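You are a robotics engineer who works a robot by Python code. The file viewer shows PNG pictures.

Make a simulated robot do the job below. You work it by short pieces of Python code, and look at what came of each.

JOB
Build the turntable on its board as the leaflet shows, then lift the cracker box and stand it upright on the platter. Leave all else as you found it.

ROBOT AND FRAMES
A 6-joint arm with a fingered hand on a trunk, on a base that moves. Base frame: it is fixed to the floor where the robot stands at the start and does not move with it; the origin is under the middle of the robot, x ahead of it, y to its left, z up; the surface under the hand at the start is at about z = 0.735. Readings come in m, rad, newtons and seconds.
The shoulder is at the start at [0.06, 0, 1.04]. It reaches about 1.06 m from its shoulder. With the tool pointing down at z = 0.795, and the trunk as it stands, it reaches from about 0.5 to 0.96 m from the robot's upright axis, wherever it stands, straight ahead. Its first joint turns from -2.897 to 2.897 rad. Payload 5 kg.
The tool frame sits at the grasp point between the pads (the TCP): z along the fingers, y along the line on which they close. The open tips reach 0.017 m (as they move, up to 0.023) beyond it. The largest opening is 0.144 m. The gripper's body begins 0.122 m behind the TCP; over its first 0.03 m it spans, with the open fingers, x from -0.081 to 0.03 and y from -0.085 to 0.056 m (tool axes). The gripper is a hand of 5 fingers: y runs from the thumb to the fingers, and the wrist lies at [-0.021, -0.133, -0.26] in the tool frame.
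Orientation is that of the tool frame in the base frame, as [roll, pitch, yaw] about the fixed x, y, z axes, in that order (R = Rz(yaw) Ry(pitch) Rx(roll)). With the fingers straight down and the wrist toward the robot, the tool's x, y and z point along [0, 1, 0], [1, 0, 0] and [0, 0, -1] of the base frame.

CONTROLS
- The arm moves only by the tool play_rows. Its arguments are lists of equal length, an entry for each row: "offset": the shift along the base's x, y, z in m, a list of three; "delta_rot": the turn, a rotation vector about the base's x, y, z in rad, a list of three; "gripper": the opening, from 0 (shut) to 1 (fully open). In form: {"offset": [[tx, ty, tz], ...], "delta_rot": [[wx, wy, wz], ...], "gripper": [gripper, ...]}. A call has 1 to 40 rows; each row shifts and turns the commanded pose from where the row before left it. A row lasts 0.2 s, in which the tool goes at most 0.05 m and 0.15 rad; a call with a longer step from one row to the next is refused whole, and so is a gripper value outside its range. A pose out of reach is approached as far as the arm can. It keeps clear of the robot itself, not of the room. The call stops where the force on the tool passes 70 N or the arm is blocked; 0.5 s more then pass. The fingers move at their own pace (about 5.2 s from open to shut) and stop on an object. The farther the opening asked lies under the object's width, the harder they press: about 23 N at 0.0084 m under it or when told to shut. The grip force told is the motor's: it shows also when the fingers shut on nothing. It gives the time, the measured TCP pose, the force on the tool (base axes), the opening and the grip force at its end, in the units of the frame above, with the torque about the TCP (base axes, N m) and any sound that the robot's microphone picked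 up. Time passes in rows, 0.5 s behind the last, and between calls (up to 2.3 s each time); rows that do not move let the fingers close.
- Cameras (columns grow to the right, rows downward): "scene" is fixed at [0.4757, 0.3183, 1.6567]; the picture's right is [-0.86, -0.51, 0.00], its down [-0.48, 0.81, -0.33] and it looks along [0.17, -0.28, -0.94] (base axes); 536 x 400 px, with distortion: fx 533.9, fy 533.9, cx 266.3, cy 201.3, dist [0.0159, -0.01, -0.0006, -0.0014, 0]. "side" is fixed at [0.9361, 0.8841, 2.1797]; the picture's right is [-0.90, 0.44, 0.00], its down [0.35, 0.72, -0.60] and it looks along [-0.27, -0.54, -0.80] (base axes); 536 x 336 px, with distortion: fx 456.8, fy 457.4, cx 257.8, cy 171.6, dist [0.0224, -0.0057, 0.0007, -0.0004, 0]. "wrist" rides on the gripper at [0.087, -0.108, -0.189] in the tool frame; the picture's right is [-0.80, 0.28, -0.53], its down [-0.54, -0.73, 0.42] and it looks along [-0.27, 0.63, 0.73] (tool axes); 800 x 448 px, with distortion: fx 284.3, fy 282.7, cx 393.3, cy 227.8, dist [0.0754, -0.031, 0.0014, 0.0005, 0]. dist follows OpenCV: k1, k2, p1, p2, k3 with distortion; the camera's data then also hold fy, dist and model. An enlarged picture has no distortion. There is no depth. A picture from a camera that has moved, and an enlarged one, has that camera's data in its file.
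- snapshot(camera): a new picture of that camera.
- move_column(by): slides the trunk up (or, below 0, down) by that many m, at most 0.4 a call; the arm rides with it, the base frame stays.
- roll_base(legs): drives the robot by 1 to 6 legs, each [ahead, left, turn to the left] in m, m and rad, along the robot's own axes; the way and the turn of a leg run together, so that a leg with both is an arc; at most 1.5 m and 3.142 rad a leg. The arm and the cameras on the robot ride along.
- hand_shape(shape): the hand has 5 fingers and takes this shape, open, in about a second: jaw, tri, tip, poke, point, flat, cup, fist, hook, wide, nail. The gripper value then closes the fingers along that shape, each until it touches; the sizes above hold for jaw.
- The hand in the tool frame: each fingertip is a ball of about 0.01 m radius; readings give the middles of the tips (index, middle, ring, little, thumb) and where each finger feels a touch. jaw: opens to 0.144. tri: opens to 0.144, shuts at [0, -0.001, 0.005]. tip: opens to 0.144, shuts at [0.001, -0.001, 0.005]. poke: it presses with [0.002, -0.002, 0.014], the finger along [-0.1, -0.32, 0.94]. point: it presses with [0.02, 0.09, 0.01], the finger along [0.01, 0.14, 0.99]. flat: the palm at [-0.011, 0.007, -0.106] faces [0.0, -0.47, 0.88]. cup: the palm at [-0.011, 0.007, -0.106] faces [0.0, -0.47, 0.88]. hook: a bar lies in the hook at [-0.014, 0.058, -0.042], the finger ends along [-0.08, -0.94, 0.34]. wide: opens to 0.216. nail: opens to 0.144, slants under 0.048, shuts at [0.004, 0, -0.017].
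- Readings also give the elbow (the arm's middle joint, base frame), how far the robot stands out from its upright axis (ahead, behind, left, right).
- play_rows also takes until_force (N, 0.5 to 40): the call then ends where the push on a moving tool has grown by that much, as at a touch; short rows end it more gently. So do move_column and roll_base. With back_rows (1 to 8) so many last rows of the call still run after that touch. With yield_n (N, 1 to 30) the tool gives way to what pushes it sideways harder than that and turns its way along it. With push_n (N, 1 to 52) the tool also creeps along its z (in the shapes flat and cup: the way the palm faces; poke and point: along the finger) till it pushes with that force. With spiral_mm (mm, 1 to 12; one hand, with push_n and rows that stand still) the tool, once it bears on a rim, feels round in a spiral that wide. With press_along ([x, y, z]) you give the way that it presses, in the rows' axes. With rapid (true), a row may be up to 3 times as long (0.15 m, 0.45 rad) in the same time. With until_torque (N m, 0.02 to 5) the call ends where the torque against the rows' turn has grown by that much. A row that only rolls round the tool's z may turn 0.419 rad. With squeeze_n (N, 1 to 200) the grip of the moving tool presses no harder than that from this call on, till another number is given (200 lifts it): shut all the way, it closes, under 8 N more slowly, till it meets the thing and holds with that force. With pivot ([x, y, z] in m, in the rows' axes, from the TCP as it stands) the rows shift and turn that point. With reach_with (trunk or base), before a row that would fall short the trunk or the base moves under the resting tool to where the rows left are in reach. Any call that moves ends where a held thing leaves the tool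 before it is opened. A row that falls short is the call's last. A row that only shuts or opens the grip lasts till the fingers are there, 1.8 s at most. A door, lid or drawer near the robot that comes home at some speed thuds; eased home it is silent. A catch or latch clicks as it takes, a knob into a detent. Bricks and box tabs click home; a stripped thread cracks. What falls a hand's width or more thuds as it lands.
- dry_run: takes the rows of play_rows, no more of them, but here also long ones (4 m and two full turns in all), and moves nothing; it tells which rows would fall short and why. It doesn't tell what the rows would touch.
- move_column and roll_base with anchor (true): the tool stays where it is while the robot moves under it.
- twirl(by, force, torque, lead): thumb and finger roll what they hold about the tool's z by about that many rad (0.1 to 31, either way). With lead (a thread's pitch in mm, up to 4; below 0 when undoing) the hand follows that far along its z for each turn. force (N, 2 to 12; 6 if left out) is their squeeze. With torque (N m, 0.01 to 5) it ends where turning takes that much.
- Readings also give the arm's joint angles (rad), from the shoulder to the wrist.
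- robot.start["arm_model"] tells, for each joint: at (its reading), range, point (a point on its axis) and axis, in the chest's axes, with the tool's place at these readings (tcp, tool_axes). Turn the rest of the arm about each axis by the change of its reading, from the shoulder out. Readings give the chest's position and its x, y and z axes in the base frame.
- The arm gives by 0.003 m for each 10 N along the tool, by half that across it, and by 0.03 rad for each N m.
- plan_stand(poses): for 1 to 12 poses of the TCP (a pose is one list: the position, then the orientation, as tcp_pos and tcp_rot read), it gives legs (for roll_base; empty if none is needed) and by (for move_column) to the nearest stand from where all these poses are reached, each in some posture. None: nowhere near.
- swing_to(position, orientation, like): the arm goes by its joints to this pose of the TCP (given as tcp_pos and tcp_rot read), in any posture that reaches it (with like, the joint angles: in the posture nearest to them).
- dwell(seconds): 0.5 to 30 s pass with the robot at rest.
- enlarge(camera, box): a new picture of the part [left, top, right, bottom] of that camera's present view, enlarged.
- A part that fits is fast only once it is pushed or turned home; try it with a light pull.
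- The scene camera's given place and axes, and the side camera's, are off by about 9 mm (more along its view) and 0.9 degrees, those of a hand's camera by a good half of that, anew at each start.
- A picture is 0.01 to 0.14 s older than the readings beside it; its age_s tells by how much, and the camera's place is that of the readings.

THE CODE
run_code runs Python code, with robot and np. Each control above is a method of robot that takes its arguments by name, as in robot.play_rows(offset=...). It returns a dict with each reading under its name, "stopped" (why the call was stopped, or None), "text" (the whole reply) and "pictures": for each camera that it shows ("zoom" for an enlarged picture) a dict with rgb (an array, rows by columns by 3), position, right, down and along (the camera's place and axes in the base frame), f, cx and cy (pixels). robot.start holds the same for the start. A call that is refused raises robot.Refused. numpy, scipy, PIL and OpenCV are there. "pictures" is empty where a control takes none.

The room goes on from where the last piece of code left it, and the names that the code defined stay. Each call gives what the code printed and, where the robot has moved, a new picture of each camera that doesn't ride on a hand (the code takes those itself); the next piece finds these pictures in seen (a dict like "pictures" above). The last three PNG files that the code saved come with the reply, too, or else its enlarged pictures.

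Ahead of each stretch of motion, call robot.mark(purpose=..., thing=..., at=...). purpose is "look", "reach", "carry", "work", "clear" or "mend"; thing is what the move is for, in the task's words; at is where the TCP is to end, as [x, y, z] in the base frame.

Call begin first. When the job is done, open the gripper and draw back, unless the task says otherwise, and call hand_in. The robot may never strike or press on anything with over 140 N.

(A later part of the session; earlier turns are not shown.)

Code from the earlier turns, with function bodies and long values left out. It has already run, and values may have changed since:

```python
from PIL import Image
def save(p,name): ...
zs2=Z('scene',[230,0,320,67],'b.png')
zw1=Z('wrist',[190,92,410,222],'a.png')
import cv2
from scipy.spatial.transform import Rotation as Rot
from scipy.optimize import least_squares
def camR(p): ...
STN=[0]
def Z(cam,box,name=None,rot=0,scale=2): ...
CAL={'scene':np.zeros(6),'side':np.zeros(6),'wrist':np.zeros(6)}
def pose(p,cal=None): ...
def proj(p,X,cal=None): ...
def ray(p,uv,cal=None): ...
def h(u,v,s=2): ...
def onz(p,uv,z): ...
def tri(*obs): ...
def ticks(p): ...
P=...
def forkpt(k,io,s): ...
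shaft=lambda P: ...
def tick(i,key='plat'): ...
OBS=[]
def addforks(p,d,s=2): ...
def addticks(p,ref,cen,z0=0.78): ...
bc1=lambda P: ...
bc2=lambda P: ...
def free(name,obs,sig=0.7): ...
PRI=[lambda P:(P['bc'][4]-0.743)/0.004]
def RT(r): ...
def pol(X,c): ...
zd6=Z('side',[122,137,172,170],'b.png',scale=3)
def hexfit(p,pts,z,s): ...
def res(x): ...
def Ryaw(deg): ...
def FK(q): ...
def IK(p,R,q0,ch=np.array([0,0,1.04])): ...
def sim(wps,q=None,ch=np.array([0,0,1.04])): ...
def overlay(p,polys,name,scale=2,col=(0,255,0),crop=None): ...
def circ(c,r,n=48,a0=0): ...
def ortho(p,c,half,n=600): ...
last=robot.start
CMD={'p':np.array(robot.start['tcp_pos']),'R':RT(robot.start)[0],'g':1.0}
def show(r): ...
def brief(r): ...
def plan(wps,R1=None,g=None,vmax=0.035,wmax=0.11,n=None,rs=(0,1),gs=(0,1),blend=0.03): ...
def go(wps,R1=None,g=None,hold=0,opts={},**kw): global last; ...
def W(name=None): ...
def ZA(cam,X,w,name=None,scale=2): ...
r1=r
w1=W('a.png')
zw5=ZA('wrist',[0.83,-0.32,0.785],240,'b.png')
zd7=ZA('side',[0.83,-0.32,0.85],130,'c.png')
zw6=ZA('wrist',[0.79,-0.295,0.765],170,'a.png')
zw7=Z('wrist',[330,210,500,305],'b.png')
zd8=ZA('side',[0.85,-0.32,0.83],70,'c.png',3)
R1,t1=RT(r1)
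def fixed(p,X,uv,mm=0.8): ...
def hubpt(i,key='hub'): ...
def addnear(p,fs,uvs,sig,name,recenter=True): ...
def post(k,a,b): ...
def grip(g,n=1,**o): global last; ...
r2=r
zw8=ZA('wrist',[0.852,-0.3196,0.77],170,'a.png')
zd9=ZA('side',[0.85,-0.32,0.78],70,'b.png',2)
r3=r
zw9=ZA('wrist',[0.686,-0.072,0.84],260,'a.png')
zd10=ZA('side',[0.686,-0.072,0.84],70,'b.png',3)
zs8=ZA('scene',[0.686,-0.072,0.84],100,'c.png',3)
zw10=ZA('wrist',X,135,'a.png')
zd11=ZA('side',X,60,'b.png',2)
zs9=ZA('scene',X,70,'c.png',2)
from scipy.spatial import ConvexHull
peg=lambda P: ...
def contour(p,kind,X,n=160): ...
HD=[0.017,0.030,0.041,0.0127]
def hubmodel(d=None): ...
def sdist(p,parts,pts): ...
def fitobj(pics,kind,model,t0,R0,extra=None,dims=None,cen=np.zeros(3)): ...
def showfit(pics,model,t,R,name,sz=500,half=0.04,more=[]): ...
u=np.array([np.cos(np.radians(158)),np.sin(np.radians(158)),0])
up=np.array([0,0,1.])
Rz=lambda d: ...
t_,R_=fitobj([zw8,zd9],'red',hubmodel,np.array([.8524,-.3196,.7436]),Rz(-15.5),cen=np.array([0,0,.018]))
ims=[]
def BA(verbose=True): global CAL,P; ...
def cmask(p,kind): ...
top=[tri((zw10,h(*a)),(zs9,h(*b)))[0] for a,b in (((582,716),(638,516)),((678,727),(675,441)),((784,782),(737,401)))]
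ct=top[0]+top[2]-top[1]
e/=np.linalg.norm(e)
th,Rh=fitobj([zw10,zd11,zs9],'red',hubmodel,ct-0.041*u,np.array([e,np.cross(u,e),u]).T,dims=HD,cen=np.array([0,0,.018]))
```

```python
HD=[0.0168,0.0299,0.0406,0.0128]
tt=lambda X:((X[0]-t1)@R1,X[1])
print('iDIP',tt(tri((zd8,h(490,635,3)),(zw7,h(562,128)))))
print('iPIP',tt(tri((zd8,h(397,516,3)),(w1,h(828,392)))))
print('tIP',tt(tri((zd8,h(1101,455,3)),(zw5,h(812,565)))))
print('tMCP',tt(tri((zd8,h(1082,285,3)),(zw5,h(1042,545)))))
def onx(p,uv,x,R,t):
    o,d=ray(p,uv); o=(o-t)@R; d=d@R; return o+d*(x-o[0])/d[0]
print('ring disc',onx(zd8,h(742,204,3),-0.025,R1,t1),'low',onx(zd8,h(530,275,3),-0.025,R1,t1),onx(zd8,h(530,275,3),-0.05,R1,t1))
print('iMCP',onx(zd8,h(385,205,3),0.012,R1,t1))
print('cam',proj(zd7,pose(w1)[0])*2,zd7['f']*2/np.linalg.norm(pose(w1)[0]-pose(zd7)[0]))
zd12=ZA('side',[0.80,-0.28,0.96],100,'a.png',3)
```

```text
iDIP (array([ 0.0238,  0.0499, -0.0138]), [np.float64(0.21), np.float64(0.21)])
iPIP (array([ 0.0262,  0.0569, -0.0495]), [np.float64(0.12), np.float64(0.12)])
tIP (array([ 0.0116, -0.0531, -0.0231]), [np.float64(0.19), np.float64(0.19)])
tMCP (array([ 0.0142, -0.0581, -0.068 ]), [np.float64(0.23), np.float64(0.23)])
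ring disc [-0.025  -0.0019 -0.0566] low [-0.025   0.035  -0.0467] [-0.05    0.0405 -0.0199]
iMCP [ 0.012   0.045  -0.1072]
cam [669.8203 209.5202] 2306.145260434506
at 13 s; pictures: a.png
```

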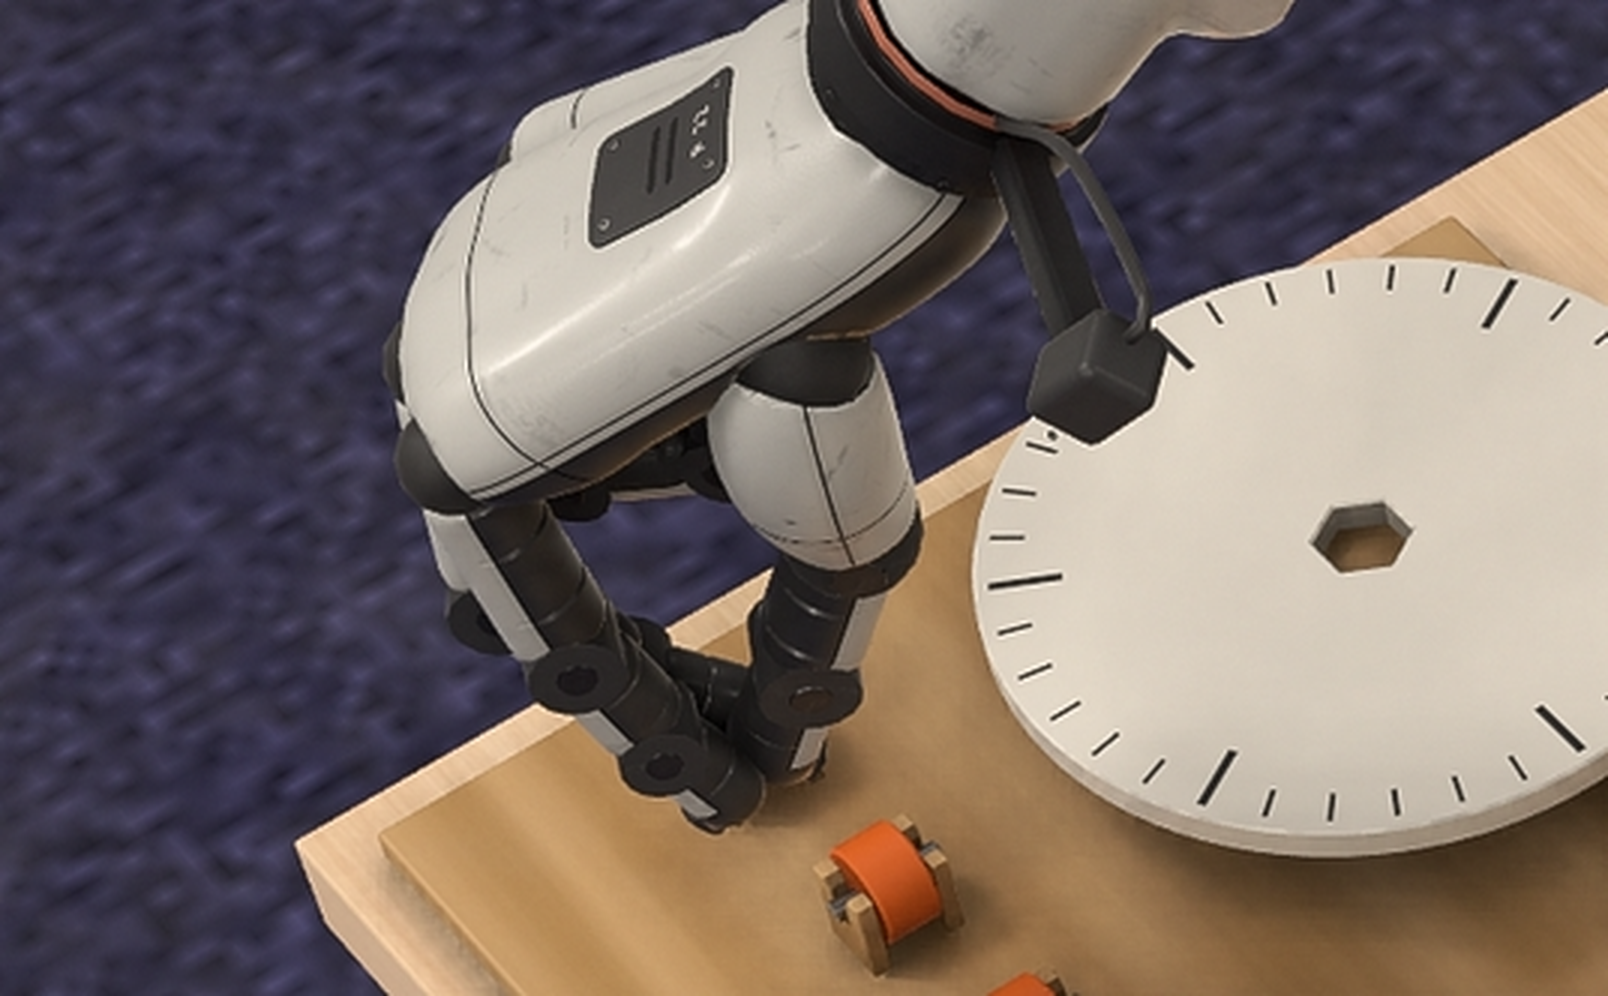

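```python
Ry=lambda d:Rot.from_euler('y',d,degrees=True).as_matrix()
u=np.array([np.cos(np.radians(160.1)),np.sin(np.radians(160.1)),0])
Rp=Ryaw(70.1)@Ry(-50); print(Rp)
pin=np.array([0.8595,-0.264,0.7606])+0.021*u; tp=pin-Rp@np.array([0.0005,-0.001,0.0048]); print(pin,tp)
Rq=Ryaw(-7.4)@Ry(40); print(Rq, Rq@Rp.T@u)
print('cam',tp+Rp@np.array([0.092,-0.119,-0.202]))
CMD['R']=RT(r3)[0]
tq=np.array([0.686,-0.075,0.86])
seq=[(tp+[0,0,0.035],Rp),(tp,Rp),(tp+[0,0,0.03],Rp),(tq+[0,0,0.02],Rq),(tq-[0,0,0.025],Rq)]
def dry(seq):
    p,R=CMD['p'],CMD['R'];o=[];d=[]
    for a,b in seq: o.append((np.array(a)-p).tolist()); d.append(Rot.from_matrix(b@R.T).as_rotvec().tolist()); p,R=np.array(a),b
    print(robot.dry_run(offset=o,delta_rot=d,gripper=[0.3]*len(o))['text'])
    q=np.array(last['joint angles']); p,R=CMD['p'],CMD['R']; ch=np.array(last['chest position'])
    for a,b in seq:
        rv=Rot.from_matrix(b@R.T).as_rotvec(); mx=0;m6=9
        for t in np.linspace(0,1,16)[1:]:
            qn,e=IK(p*(1-t)+np.array(a)*t,Rot.from_rotvec(rv*t).as_matrix()@R,q,ch); mx=max(mx,np.abs(qn-q).max()); q=qn; m6=min(m6,abs(q[5]))
        print(np.round(q,2),round(e,4),'step',round(mx,2),'j6',round(m6,2),'elbow',FK(q)[2][3]+ch,'wr',FK(q)[2][5]+ch); p,R=np.array(a),b
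dry(seq)
```

```text
[[-0.6044  0.3404  0.7203]
 [ 0.2188  0.9403 -0.2607]
 [-0.766   0.     -0.6428]]
[ 0.8398 -0.2569  0.7606] [ 0.8369 -0.2548  0.7641]
[[ 0.0987  0.9917  0.0828]
 [ 0.7597 -0.1288  0.6374]
 [ 0.6428  0.     -0.766 ]] [ 0. -0.  1.]
cam [ 0.5953 -0.2939  0.8234]
would fall short: row 1, 2, 3, 4 (row 1: joint 6 at its end (1 is at the shoulder); short by 0.022 m and 0.401 rad; another posture of the arm reaches the last pose; with reach_with the robot looks for a place from which the rows are in reach)
fingertips at the last pose, as now bent (base frame): [[0.693, -0.063, 0.838], [0.691, -0.081, 0.823], [0.666, -0.153, 0.875], [0.663, -0.171, 0.872], [0.68, -0.072, 0.832]]
[ 0.52  0.92 -0.    1.37  1.25  0.9  -3.42] 0.0 step 0.4 j6 0.3 elbow [ 0.3266 -0.1511  1.2235] wr [ 0.617  -0.317   0.9827]
[ 0.52  0.98 -0.    1.35  1.3   0.9  -3.48] 0.0 step 0.0 j6 0.9 elbow [ 0.3363 -0.1567  1.2034] wr [ 0.617  -0.317   0.9477]
[ 0.52  0.93 -0.    1.37  1.26  0.9  -3.43] 0.0 step 0.0 j6 0.9 elbow [ 0.328  -0.1519  1.2208] wr [ 0.617  -0.317   0.9777]
[ 0.47  0.52 -0.    1.84  1.11  0.91 -1.37] 0.0 step 0.15 j6 0.84 elbow [ 0.2476 -0.0951  1.3284] wr [ 0.5301 -0.2399  1.0656]
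[ 0.47  0.6  -0.    1.84  1.2   0.89 -1.49] 0.0 step 0.01 j6 0.89 elbow [ 0.2687 -0.1059  1.3096] wr [ 0.5301 -0.2399  1.0206]
at 13 s; pictures: scene, side
```

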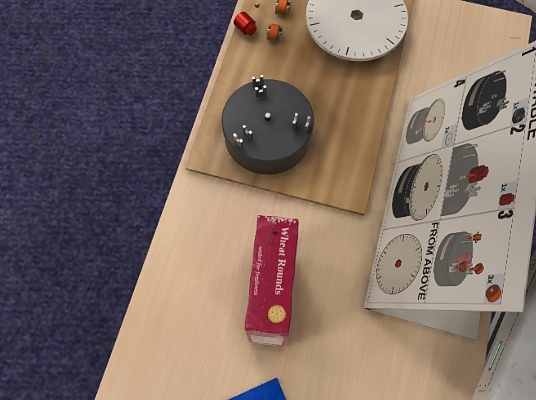

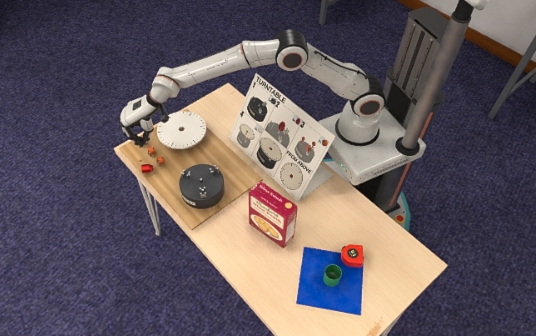

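```python
ch=np.array(last['chest position']); q0=np.array(last['joint angles'])
hov=tp+[0,0,0.065]
q1,e=IK(hov,Rp,np.array([.52,.9,0,1.37,-1.37,-.9,.13]),ch); print(q1,e)
def jpath(q0,q1,ch):
    for t in np.linspace(0,1,11):
        a,b,pts=FK(q0*(1-t)+q1*t); a=a+ch
        print(round(t,1),a,'cam',a+b@[0.092,-0.119,-0.202],'tipz',round((a+b@[0,.083,.005])[2],3),round((a+b@[0,-.083,.005])[2],3))
jpath(q0,q1,ch)
q=q1; p,R=hov,Rp
for a,b in seq[1:]:
    rv=Rot.from_matrix(b@R.T).as_rotvec()
    for t in np.linspace(0,1,12)[1:]: q,e=IK(p*(1-t)+np.array(a)*t,Rot.from_rotvec(rv*t).as_matrix()@R,q,ch)
    print(np.round(q,2),e); p,R=np.array(a),b
```

```text
[ 0.519   0.8681  0.      1.3795 -1.4559 -0.9083  0.2599] 1.705307563049678e-08
0.0 [ 0.8269 -0.2826  0.8899] cam [ 0.7494 -0.1524  1.0911] tipz 0.885 0.884
0.1 [ 0.8332 -0.328   0.8895] cam [ 0.7405 -0.169   1.0615] tipz 0.893 0.876
0.2 [ 0.8423 -0.3626  0.8945] cam [ 0.7301 -0.1859  1.0346] tipz 0.905 0.875
0.3 [ 0.8536 -0.3849  0.9016] cam [ 0.7183 -0.2023  1.0102] tipz 0.916 0.878
0.4 [ 0.8659 -0.3944  0.9078] cam [ 0.7051 -0.2179  0.9881] tipz 0.925 0.883
0.5 [ 0.8773 -0.3914  0.9103] cam [ 0.6906 -0.2324  0.9677] tipz 0.928 0.886
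0.6 [ 0.8854 -0.3773  0.9071] cam [ 0.6747 -0.2458  0.949 ] tipz 0.922 0.885
0.7 [ 0.8876 -0.3539  0.8971] cam [ 0.6572 -0.2583  0.9317] tipz 0.909 0.879
0.8 [ 0.8816 -0.3237  0.88  ] cam [ 0.6381 -0.2702  0.9157] tipz 0.887 0.867
0.9 [ 0.8652 -0.2896  0.8568] cam [ 0.6174 -0.2819  0.9012] tipz 0.858 0.849
1.0 [ 0.8369 -0.2548  0.8291] cam [ 0.5953 -0.2939  0.8884] tipz 0.826 0.826
[ 0.52  0.98  0.    1.35 -1.37 -0.9   0.13] 2.913678624057785e-09
[ 0.52  0.93  0.    1.37 -1.41 -0.9   0.19] 6.48525757462618e-10
[ 0.47  0.52  0.    1.84 -1.55 -0.91  2.25] 9.857340300344454e-09
[ 0.47  0.6  -0.    1.84 -1.47 -0.89  2.12] 1.609014901577741e-09
at 13 s; pictures: none, as the robot has not moved
```

```python
robot.mark(purpose='mend',thing='red hub of the turntable',at=tp.tolist())
r=robot.hand_shape(shape='tip'); CMD['g']=1.0; brief(r)
def swing(p,R,like):
    global last
    r=robot.swing_to(position=list(map(float,p)),orientation=Rot.from_matrix(R).as_euler('xyz').tolist(),like=list(map(float,like))); last=r; STN[0]+=1
    CMD.update(p=np.array(p,float),R=R)
    if r['stopped']: CMD['R'],CMD['p']=RT(r)
    brief(r); return r
r=swing(hov,Rp,q1); r4=r
print(Rot.from_matrix(RT(r)[0]@Rp.T).as_rotvec(), r['chest position'])
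zw11=ZA('wrist',[0.82,-0.26,0.78],260,'a.png'); zd13=ZA('side',[0.76,-0.28,0.84],110,'b.png',3); zs10=ZA('scene',[0.78,-0.25,0.82],150,'c.png',2)
```

```text
t 13.4 pos [ 0.8255 -0.2845  0.8891] cmd [ 0.8259 -0.2845  0.8893] yaw -21.76 z [ 0.0015 -0.0006 -1.    ] F [-0.3, -0.5, 0.1] M [0.01, 0.0, 0.01] w 0.1398 ff 0.0 stopped None
   fingertips: [[0.0007, 0.0808, 0.004], [-0.013, -0.0056, -0.0659], [-0.0344, -0.0111, -0.0811], [-0.0505, -0.0118, -0.0891], [0.0, -0.0781, 0.0039]]
   joint angles: [0.382, 0.808, 0.0, 1.117, -0.168, 0.656, -0.171]
t 16.8 pos [ 0.8366 -0.2553  0.8295] cmd [ 0.8369 -0.2548  0.8291] yaw 69.94 z [ 0.7168 -0.2615 -0.6464] F [0.3, 0.2, 1.7] M [0.04, 0.03, 0.03] w 0.1352 ff 0.0 stopped None
   fingertips: [[0.0012, 0.0777, 0.0046], [-0.013, -0.0054, -0.0675], [-0.0366, -0.0112, -0.0794], [-0.0517, -0.0116, -0.0872], [0.0003, -0.083, 0.0025]]
   joint angles: [0.517, 0.864, 0.0, 1.382, -1.457, -0.904, 0.264]
[ 0.002   0.0043 -0.0028] [0.0018, 0.0001, 1.04]
at 21 s; pictures: scene, side, a.png, b.png, c.png
```

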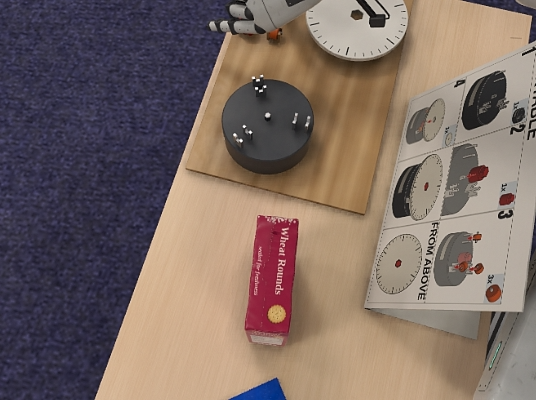

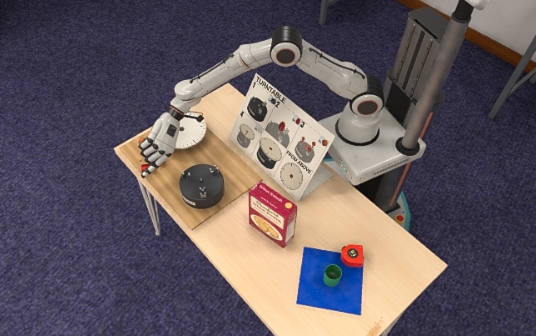

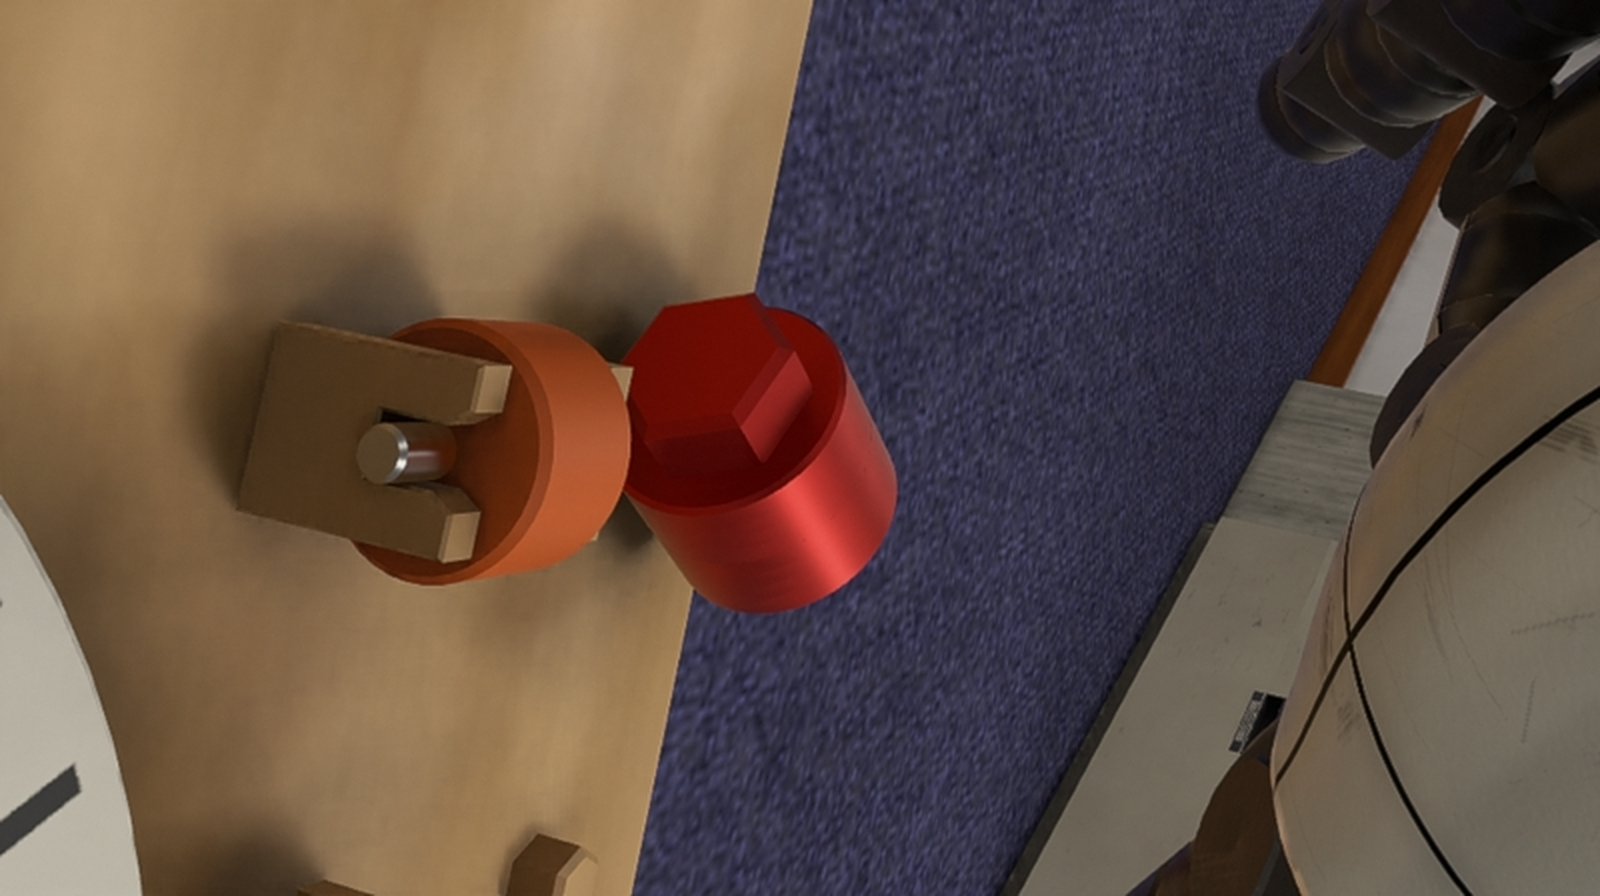

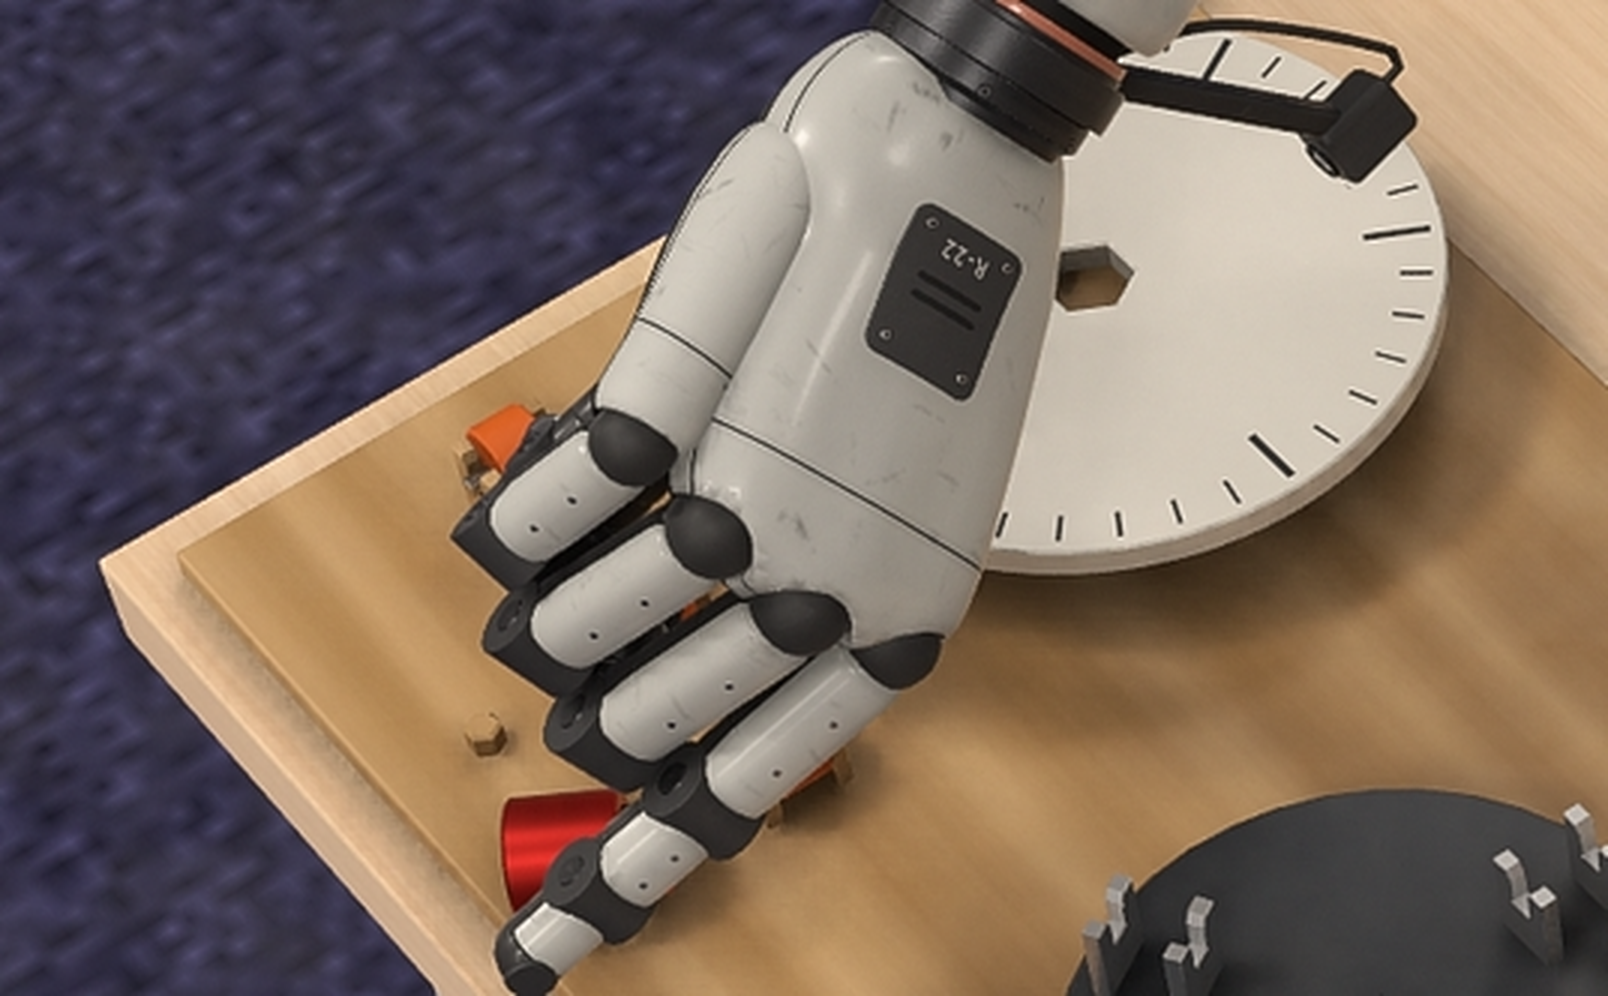

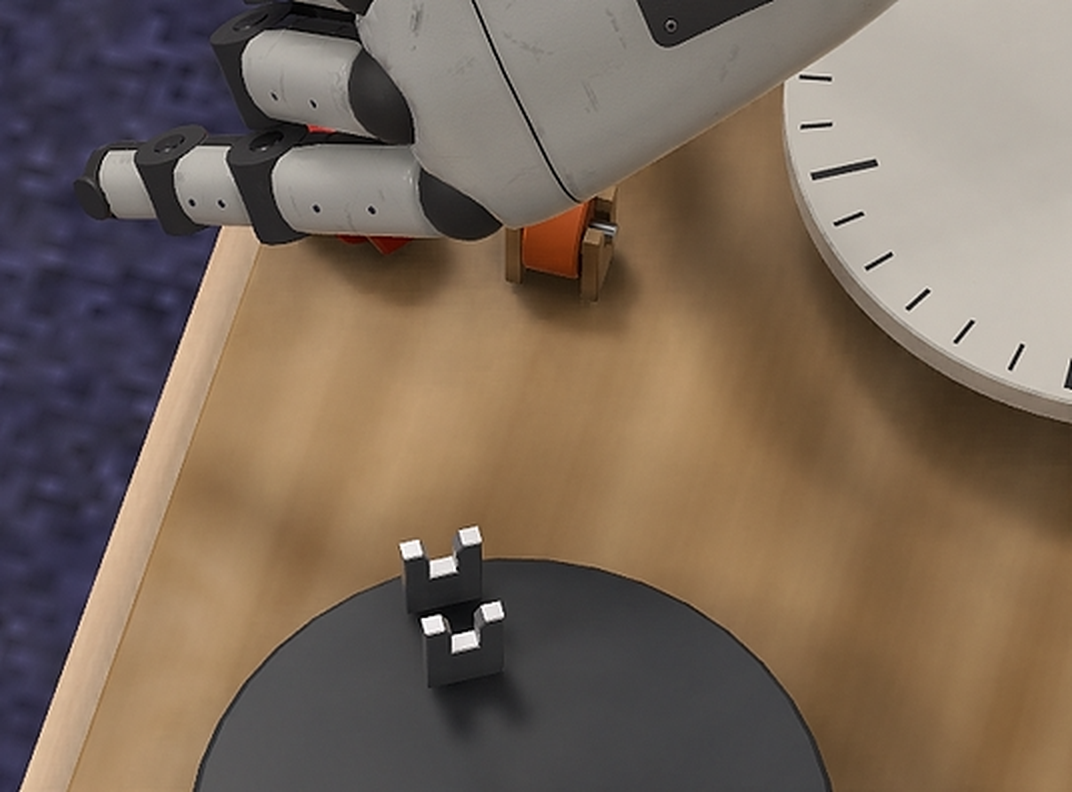

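```python
CAL['w%d'%zw11['st']]=np.zeros(6)
OBS.append((zw11,post(3,-1,1),h(493,388),1,'post'));OBS.append((zw11,post(3,-1,-1),h(461,537),1,'post'))
for i,(a,b,c) in enumerate((((582,716),(638,516),(752,295)),((678,727),(675,441),(783,346)),((784,782),(737,401),(733,413)))):
    free('hl%d'%i,[(zw10,h(*a)),(zs9,h(*b)),(zw11,h(*c))],1.2)
BA()
th,Rh=fitobj([zw10,zd11,zs9],'red',hubmodel,th,Rh,cen=np.array([0,0,.018])); print(th,Rh,th+0.021*Rh[:,2])
RD=[0.014,0.008]
def rollmodel(d=None):
    r,w=d if d is not None else RD
    return [np.vstack([circ([0,0,-w],r-.001,36),circ([0,0,-w+.001],r,36),circ([0,0,w-.001],r,36),circ([0,0,w],r-.001,36)])]
AX=np.vstack([circ([0,0,-.0165],.003,16),circ([0,0,.0165],.003,16)])
def Rax(deg):
    a=np.radians(deg); z=np.array([np.cos(a),np.sin(a),0]); return np.array([up,np.cross(z,up),z]).T
def cmask(p,kind):
    a=cv2.GaussianBlur(p['rgb'].astype(np.float32),(0,0),0.7); R,G,B=a[...,0],a[...,1],a[...,2]
    if kind=='red': m=(R>1.8*G+6)&((G-B)<0.2*R+2)&(R>22)
    else: m=(R>1.7*G+2)&((G-B)>0.14*R)&(R>35)
    m=cv2.morphologyEx(m.astype(np.uint8),cv2.MORPH_OPEN,np.ones((3,3))); return cv2.morphologyEx(m,cv2.MORPH_CLOSE,np.ones((5,5)))
tr,Rr=fitobj([zw6,zs2,zd6,zw11],'or',rollmodel,np.r_[P['cr'][:2],0.761],Rax(14.5),dims=RD); print(tr,Rr[:,2])
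showfit([zw6,zs2,zw11],rollmodel,tr,Rr,'a.png',half=0.03,more=[tr+AX@Rr.T]+[th+m@Rh.T for m in hubmodel()])
print(tri((zw11,h(281,323)),(zs2,h(588,503)),(zd6,h(1356,787,3))))
```

```text
rms 0.568942097477194
base [ 0.686  -0.0727  0.8367 -0.7958  0.0488  0.071   0.0076] +- [0.0006 0.0006 0.0007 0.0019 0.0001 0.0001 0.    ]
shz [0.8247] +- [0.0007]
plat [ 0.6541 -0.3701  0.7846  1.8227  0.0915  0.0866] +- [0.0005 0.0005 0.0007 0.002  0.0002 0.0002]
bc [ 0.4573 -0.024   0.7847  0.0605  0.7442] +- [0.0009 0.001  0.0009 0.0009 0.001 ]
d1 [0.5857 0.1289 0.9447] +- [0.001  0.0011 0.0015]
d2 [0.4978 0.2328 0.945 ] +- [0.0012 0.0013 0.0015]
d3 [0.5386 0.1104 0.945 ] +- [0.001  0.0012 0.0016]
hub [ 0.8524 -0.3193  0.7851 -0.2793  0.0112] +- [0.0004 0.0005 0.0007 0.0081 0.0001]
cr [ 0.7829 -0.2699  0.7701  0.253   0.0649  0.0113  0.0077] +- [0.0004 0.0004 0.0007 0.0024 0.0002 0.0001 0.0001]
pegz [0.7524] +- [0.0008]
hl0 [ 0.8244 -0.2394  0.7638] +- [0.0005 0.0005 0.0008]
hl1 [ 0.8224 -0.2459  0.7721] +- [0.0005 0.0005 0.0008]
hl2 [ 0.8189 -0.2562  0.7702] +- [0.0005 0.0005 0.0008]
scene [ 0.0093  0.0079 -0.      0.0035  0.0038  0.0094]
side [-0.001   0.0019 -0.0053 -0.0092  0.0076  0.0034]
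wrist [ 0.0041 -0.0029 -0.0022 -0.0022  0.0035 -0.0013]
w0 [ 0.0003 -0.      0.0002  0.0004  0.0011 -0.0003]
w1 [-0.0004  0.0004 -0.0002 -0.0013 -0.0016  0.0011]
w4 [ 0.0005 -0.0002 -0.0001  0.0001  0.0019 -0.0012]
w5 [-0.0003 -0.0003  0.0001  0.0005 -0.0008  0.0003]
inliers 0.94 rms 0.153 dims []
[ 0.8594 -0.2636  0.7607] [[ 0.1463  0.311  -0.9391]
 [ 0.3472  0.8728  0.3431]
 [ 0.9263 -0.3763  0.0197]] [ 0.8396 -0.2564  0.7611]
inliers 0.63 rms 0.234 dims [0.0141 0.0086]
[ 0.7833 -0.2702  0.762 ] [0.9649 0.2615 0.0228]
(array([ 0.7679, -0.2638,  0.7442]), [np.float64(0.25), np.float64(0.1), np.float64(0.16)])
at 21 s; pictures: a.png
```

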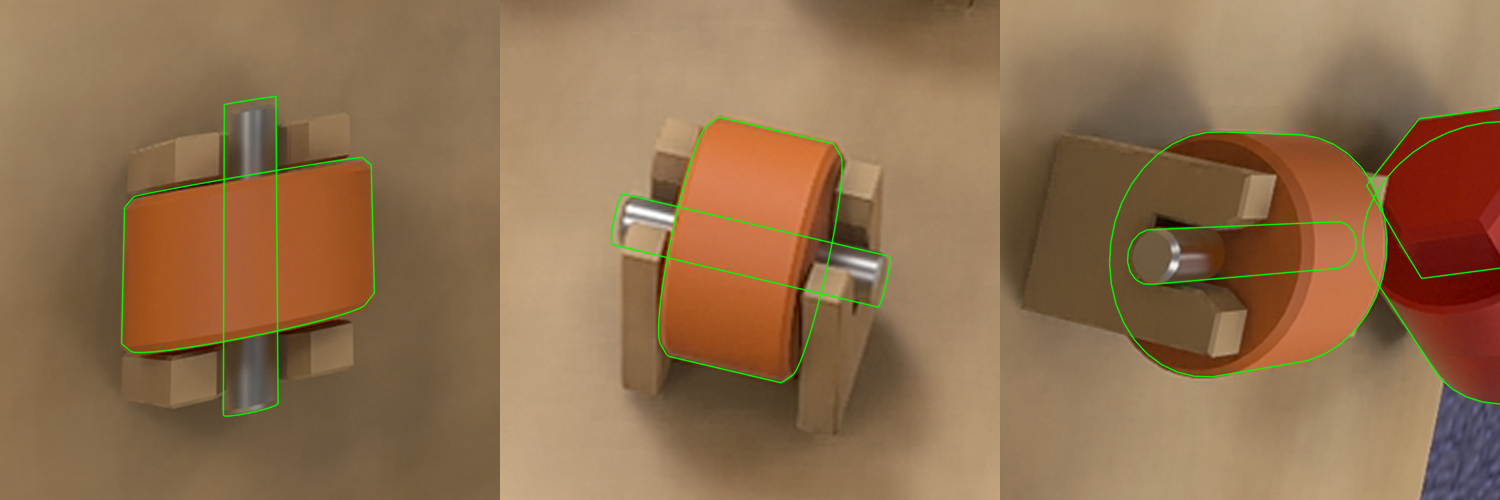

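```python
RD=[0.0141,0.0084]; AX=np.vstack([circ([0,0,-.0155],.003,16),circ([0,0,.0155],.003,16)])
pin=np.array([0.8398,-0.2565,0.7609]); tp=pin-Rp@np.array([0.0005,-0.001,0.0045])
robot.mark(purpose='mend',thing='red hub of the turntable',at=tp.tolist())
r=go([tp],None,0.32,n=20,gs=(0,0.85)); r5=r
def tipsW(r): R,t=RT(r); return t+np.array(r['fingertips'])@R.T
print(tipsW(r)[[0,4]], tipsW(r)[[0,4]].mean(0)-pin)
zw12=ZA('wrist',pin,170,'a.png'); zd14=ZA('side',pin,70,'b.png',2); zs11=ZA('scene',pin,90,'c.png',2)
```

```text
t 25.9 pos [ 0.8371 -0.2551  0.764 ] cmd [ 0.8372 -0.2545  0.7642] yaw 69.75 z [ 0.7167 -0.2637 -0.6456] F [0.4, 0.5, 0.3] M [0.0, -0.02, -0.03] w 0.0454 ff 0.1 stopped None
   fingertips: [[-0.0004, 0.0332, 0.0074], [-0.0114, -0.006, -0.0665], [-0.0347, -0.0101, -0.0786], [-0.0509, -0.0116, -0.0883], [0.0005, -0.0338, 0.0042]]
   joint angles: [0.517, 0.981, 0.0, 1.353, -1.368, -0.895, 0.136]
   joints allow a turn about the tool's z of: [4.014, -1.396]
[[ 0.8541 -0.226   0.7596]
 [ 0.8281 -0.2878  0.7609]] [ 0.0013 -0.0004 -0.0007]
at 26 s; pictures: scene, side, a.png, b.png, c.png
```

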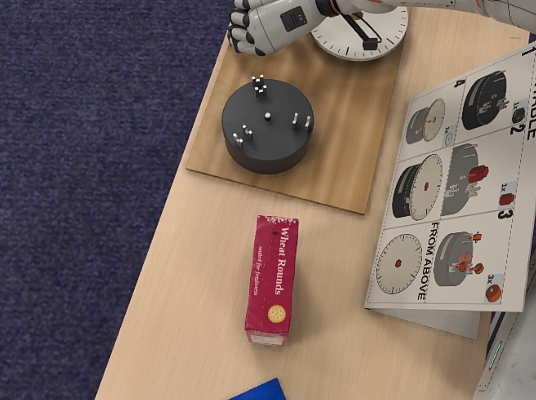

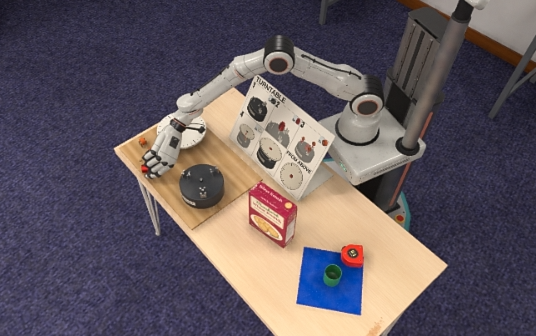

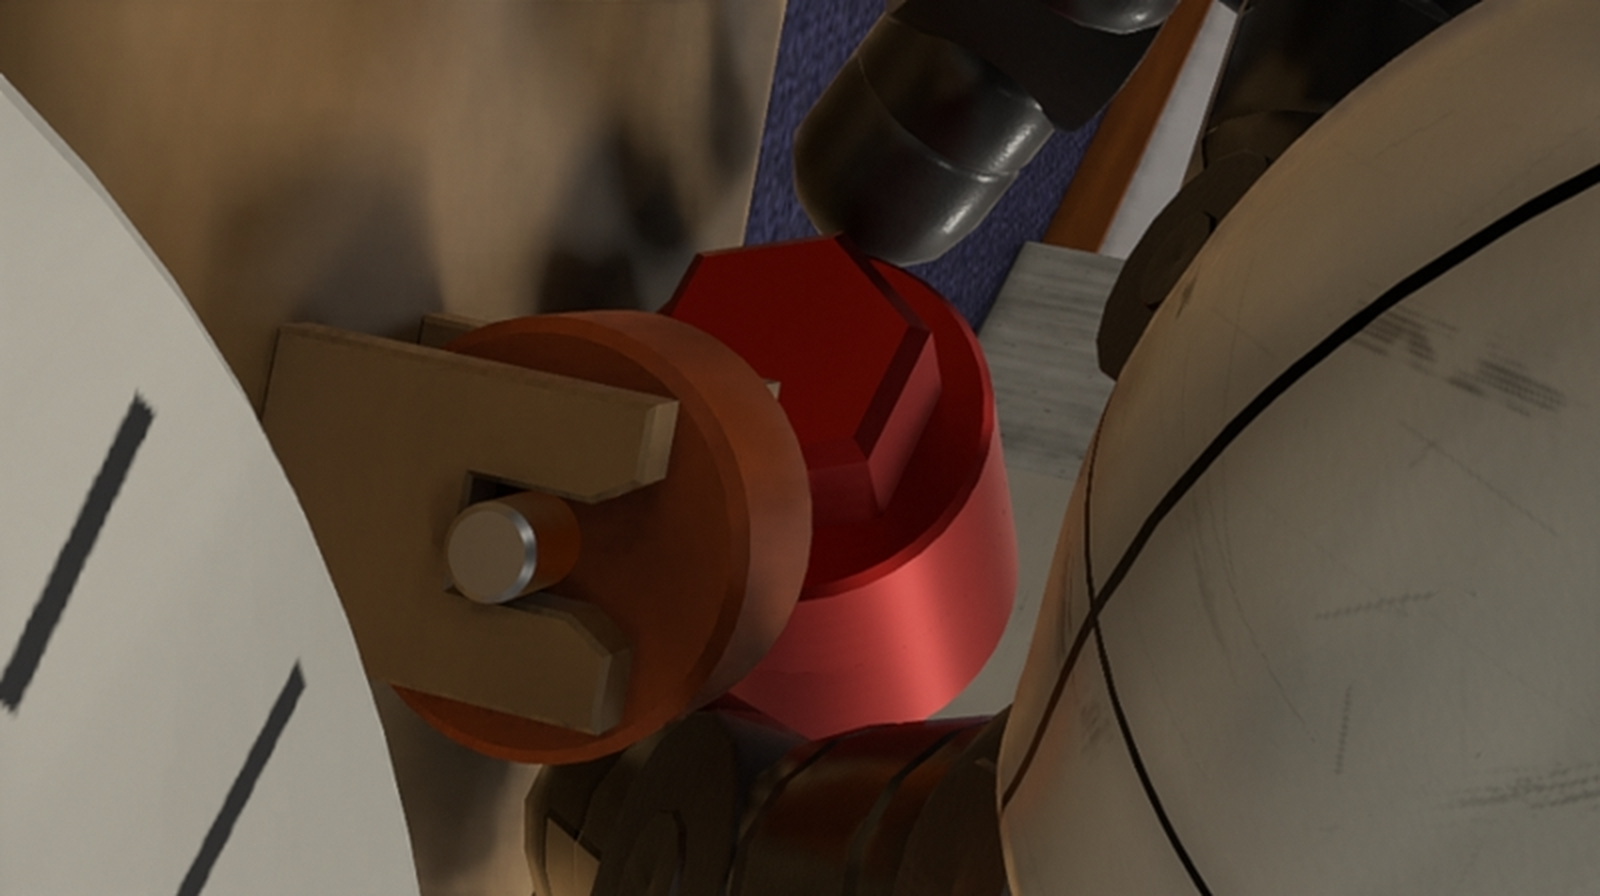

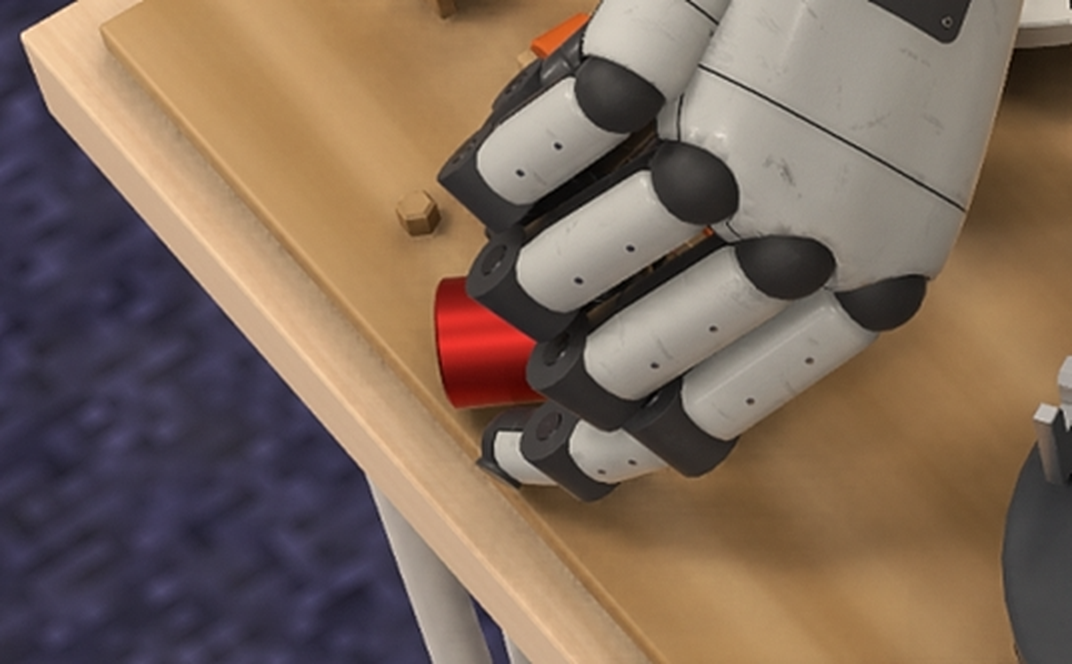

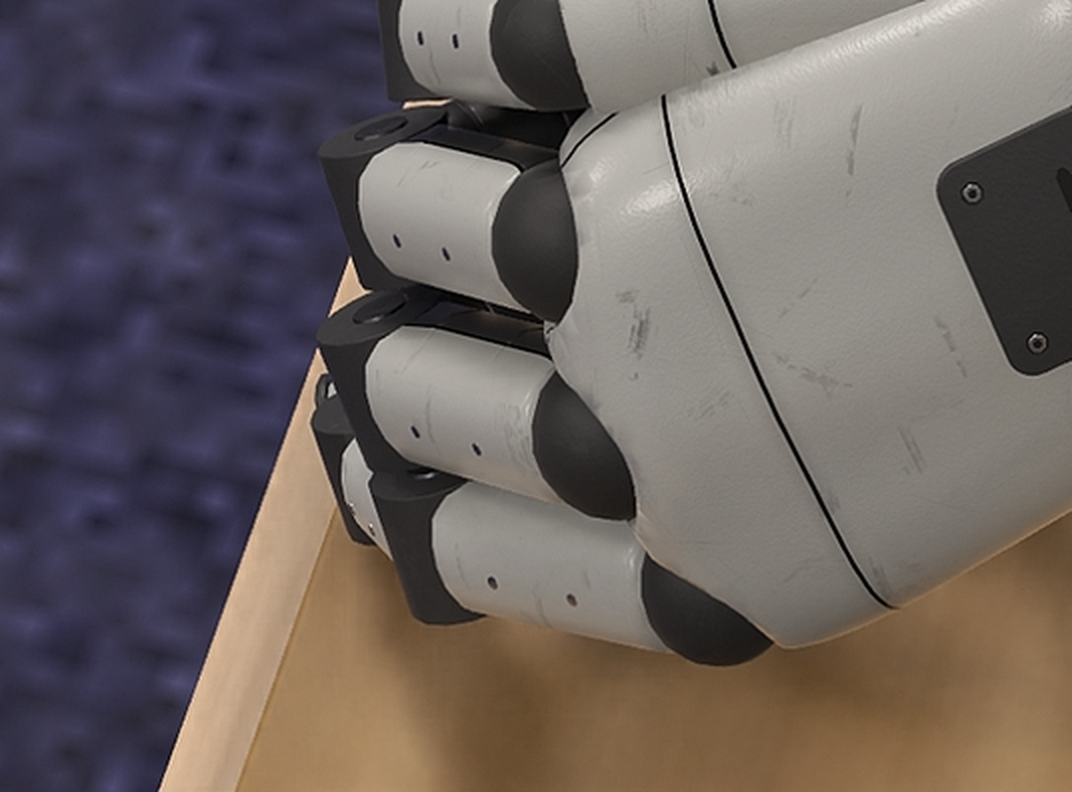

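```python
r=grip(0.0,2,squeeze_n=4); r6=r
zA=ZA('wrist',pin,170,'a.png')
if r['grip_width']>0.028 and r['grip_width']<0.037 and r['finger_force']>2:
    r=go([tp+[0,0,0.005]],n=3); r7=r
    zB=ZA('wrist',pin,170,'b.png')
```

```text
t 27.4 pos [ 0.8368 -0.2552  0.7641] cmd [ 0.8372 -0.2545  0.7642] yaw 69.75 z [ 0.7167 -0.2637 -0.6456] F [-0.7, 0.2, 0.2] M [0.02, 0.0, -0.01] w 0.0257 ff 3.9 stopped None
   mean force: [-0.1, -0.17, 0.24]
   fingertips: [[0.0001, 0.0231, 0.0066], [-0.0114, -0.0048, -0.0759], [-0.0354, -0.0094, -0.0871], [-0.0519, -0.0106, -0.0953], [0.0005, -0.028, 0.0045]]
   touch: [[-0.0015, 0.0147, 0.006], -, -, -, [-0.0003, -0.0184, 0.0043]]
   joint angles: [0.517, 0.981, 0.0, 1.353, -1.37, -0.895, 0.136]
   joints allow a turn about the tool's z of: [4.014, -1.396]
at 27 s; pictures: scene, side, a.png
```

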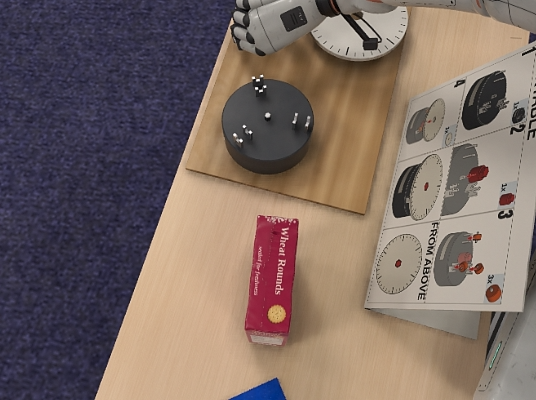

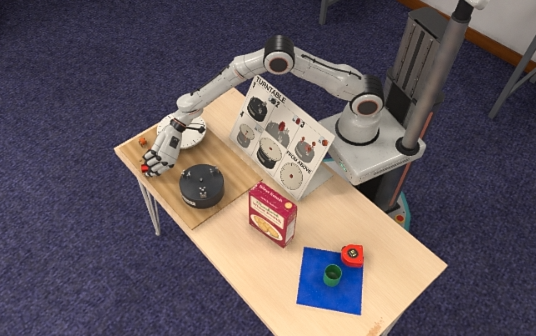

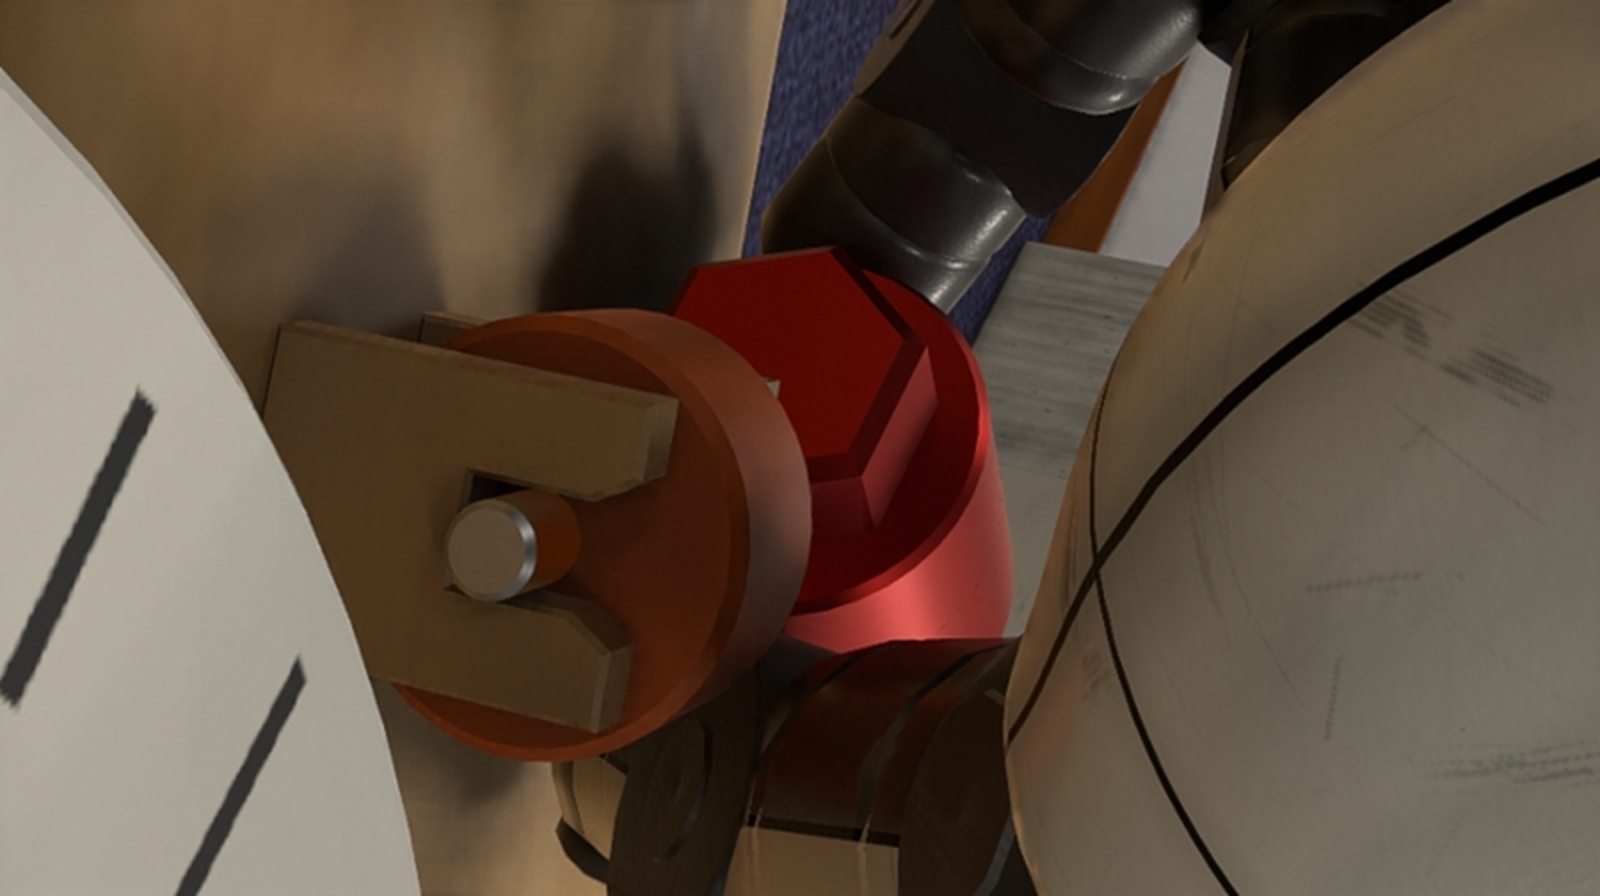

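```python
r=go([tp+[0,0,0.005]],n=3); r7=r
box=[290,245,460,340]
zB=Z('wrist',box,'a.png')
r=robot.dwell(seconds=1.5); brief(r)
zC=Z('wrist',box,'b.png')
```

```text
t 28.3 pos [ 0.8385 -0.255   0.7698] cmd [ 0.8372 -0.2545  0.7692] yaw 69.91 z [ 0.717  -0.2611 -0.6464] F [-0.8, 0.5, -1.5] M [-0.03, 0.03, 0.01] w 0.0272 ff 3.6 stopped None
   fingertips: [[0.0001, 0.0231, 0.0066], [-0.0114, -0.0036, -0.0784], [-0.0347, -0.008, -0.0886], [-0.0511, -0.0109, -0.096], [0.001, -0.0273, 0.0041]]
   touch: [[0.0008, 0.0149, 0.0069], -, -, -, [-0.0003, -0.0185, 0.0046]]
   joint angles: [0.517, 0.97, 0.0, 1.358, -1.375, -0.895, 0.145]
   joints allow a turn about the tool's z of: [4.014, -1.396]
t 29.8 pos [ 0.8386 -0.2551  0.7696] cmd [ 0.8372 -0.2545  0.7692] yaw 69.83 z [ 0.7181 -0.2618 -0.6448] F [-0.4, -0.8, -0.8] M [-0.01, 0.03, -0.01] w 0.0265 ff 4.2 stopped None
   mean force: [0.0, -0.38, -0.79]
   fingertips: [[0.0001, 0.0231, 0.0066], [-0.0114, -0.0036, -0.0784], [-0.0358, -0.0086, -0.0889], [-0.0511, -0.0109, -0.096], [0.0004, -0.0277, 0.0042]]
   touch: [[0.0005, 0.0148, 0.006], -, -, -, [-0.0002, -0.0189, 0.0044]]
   joint angles: [0.517, 0.97, 0.0, 1.358, -1.375, -0.895, 0.145]
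at 30 s; pictures: scene, side, a.png, b.png
```

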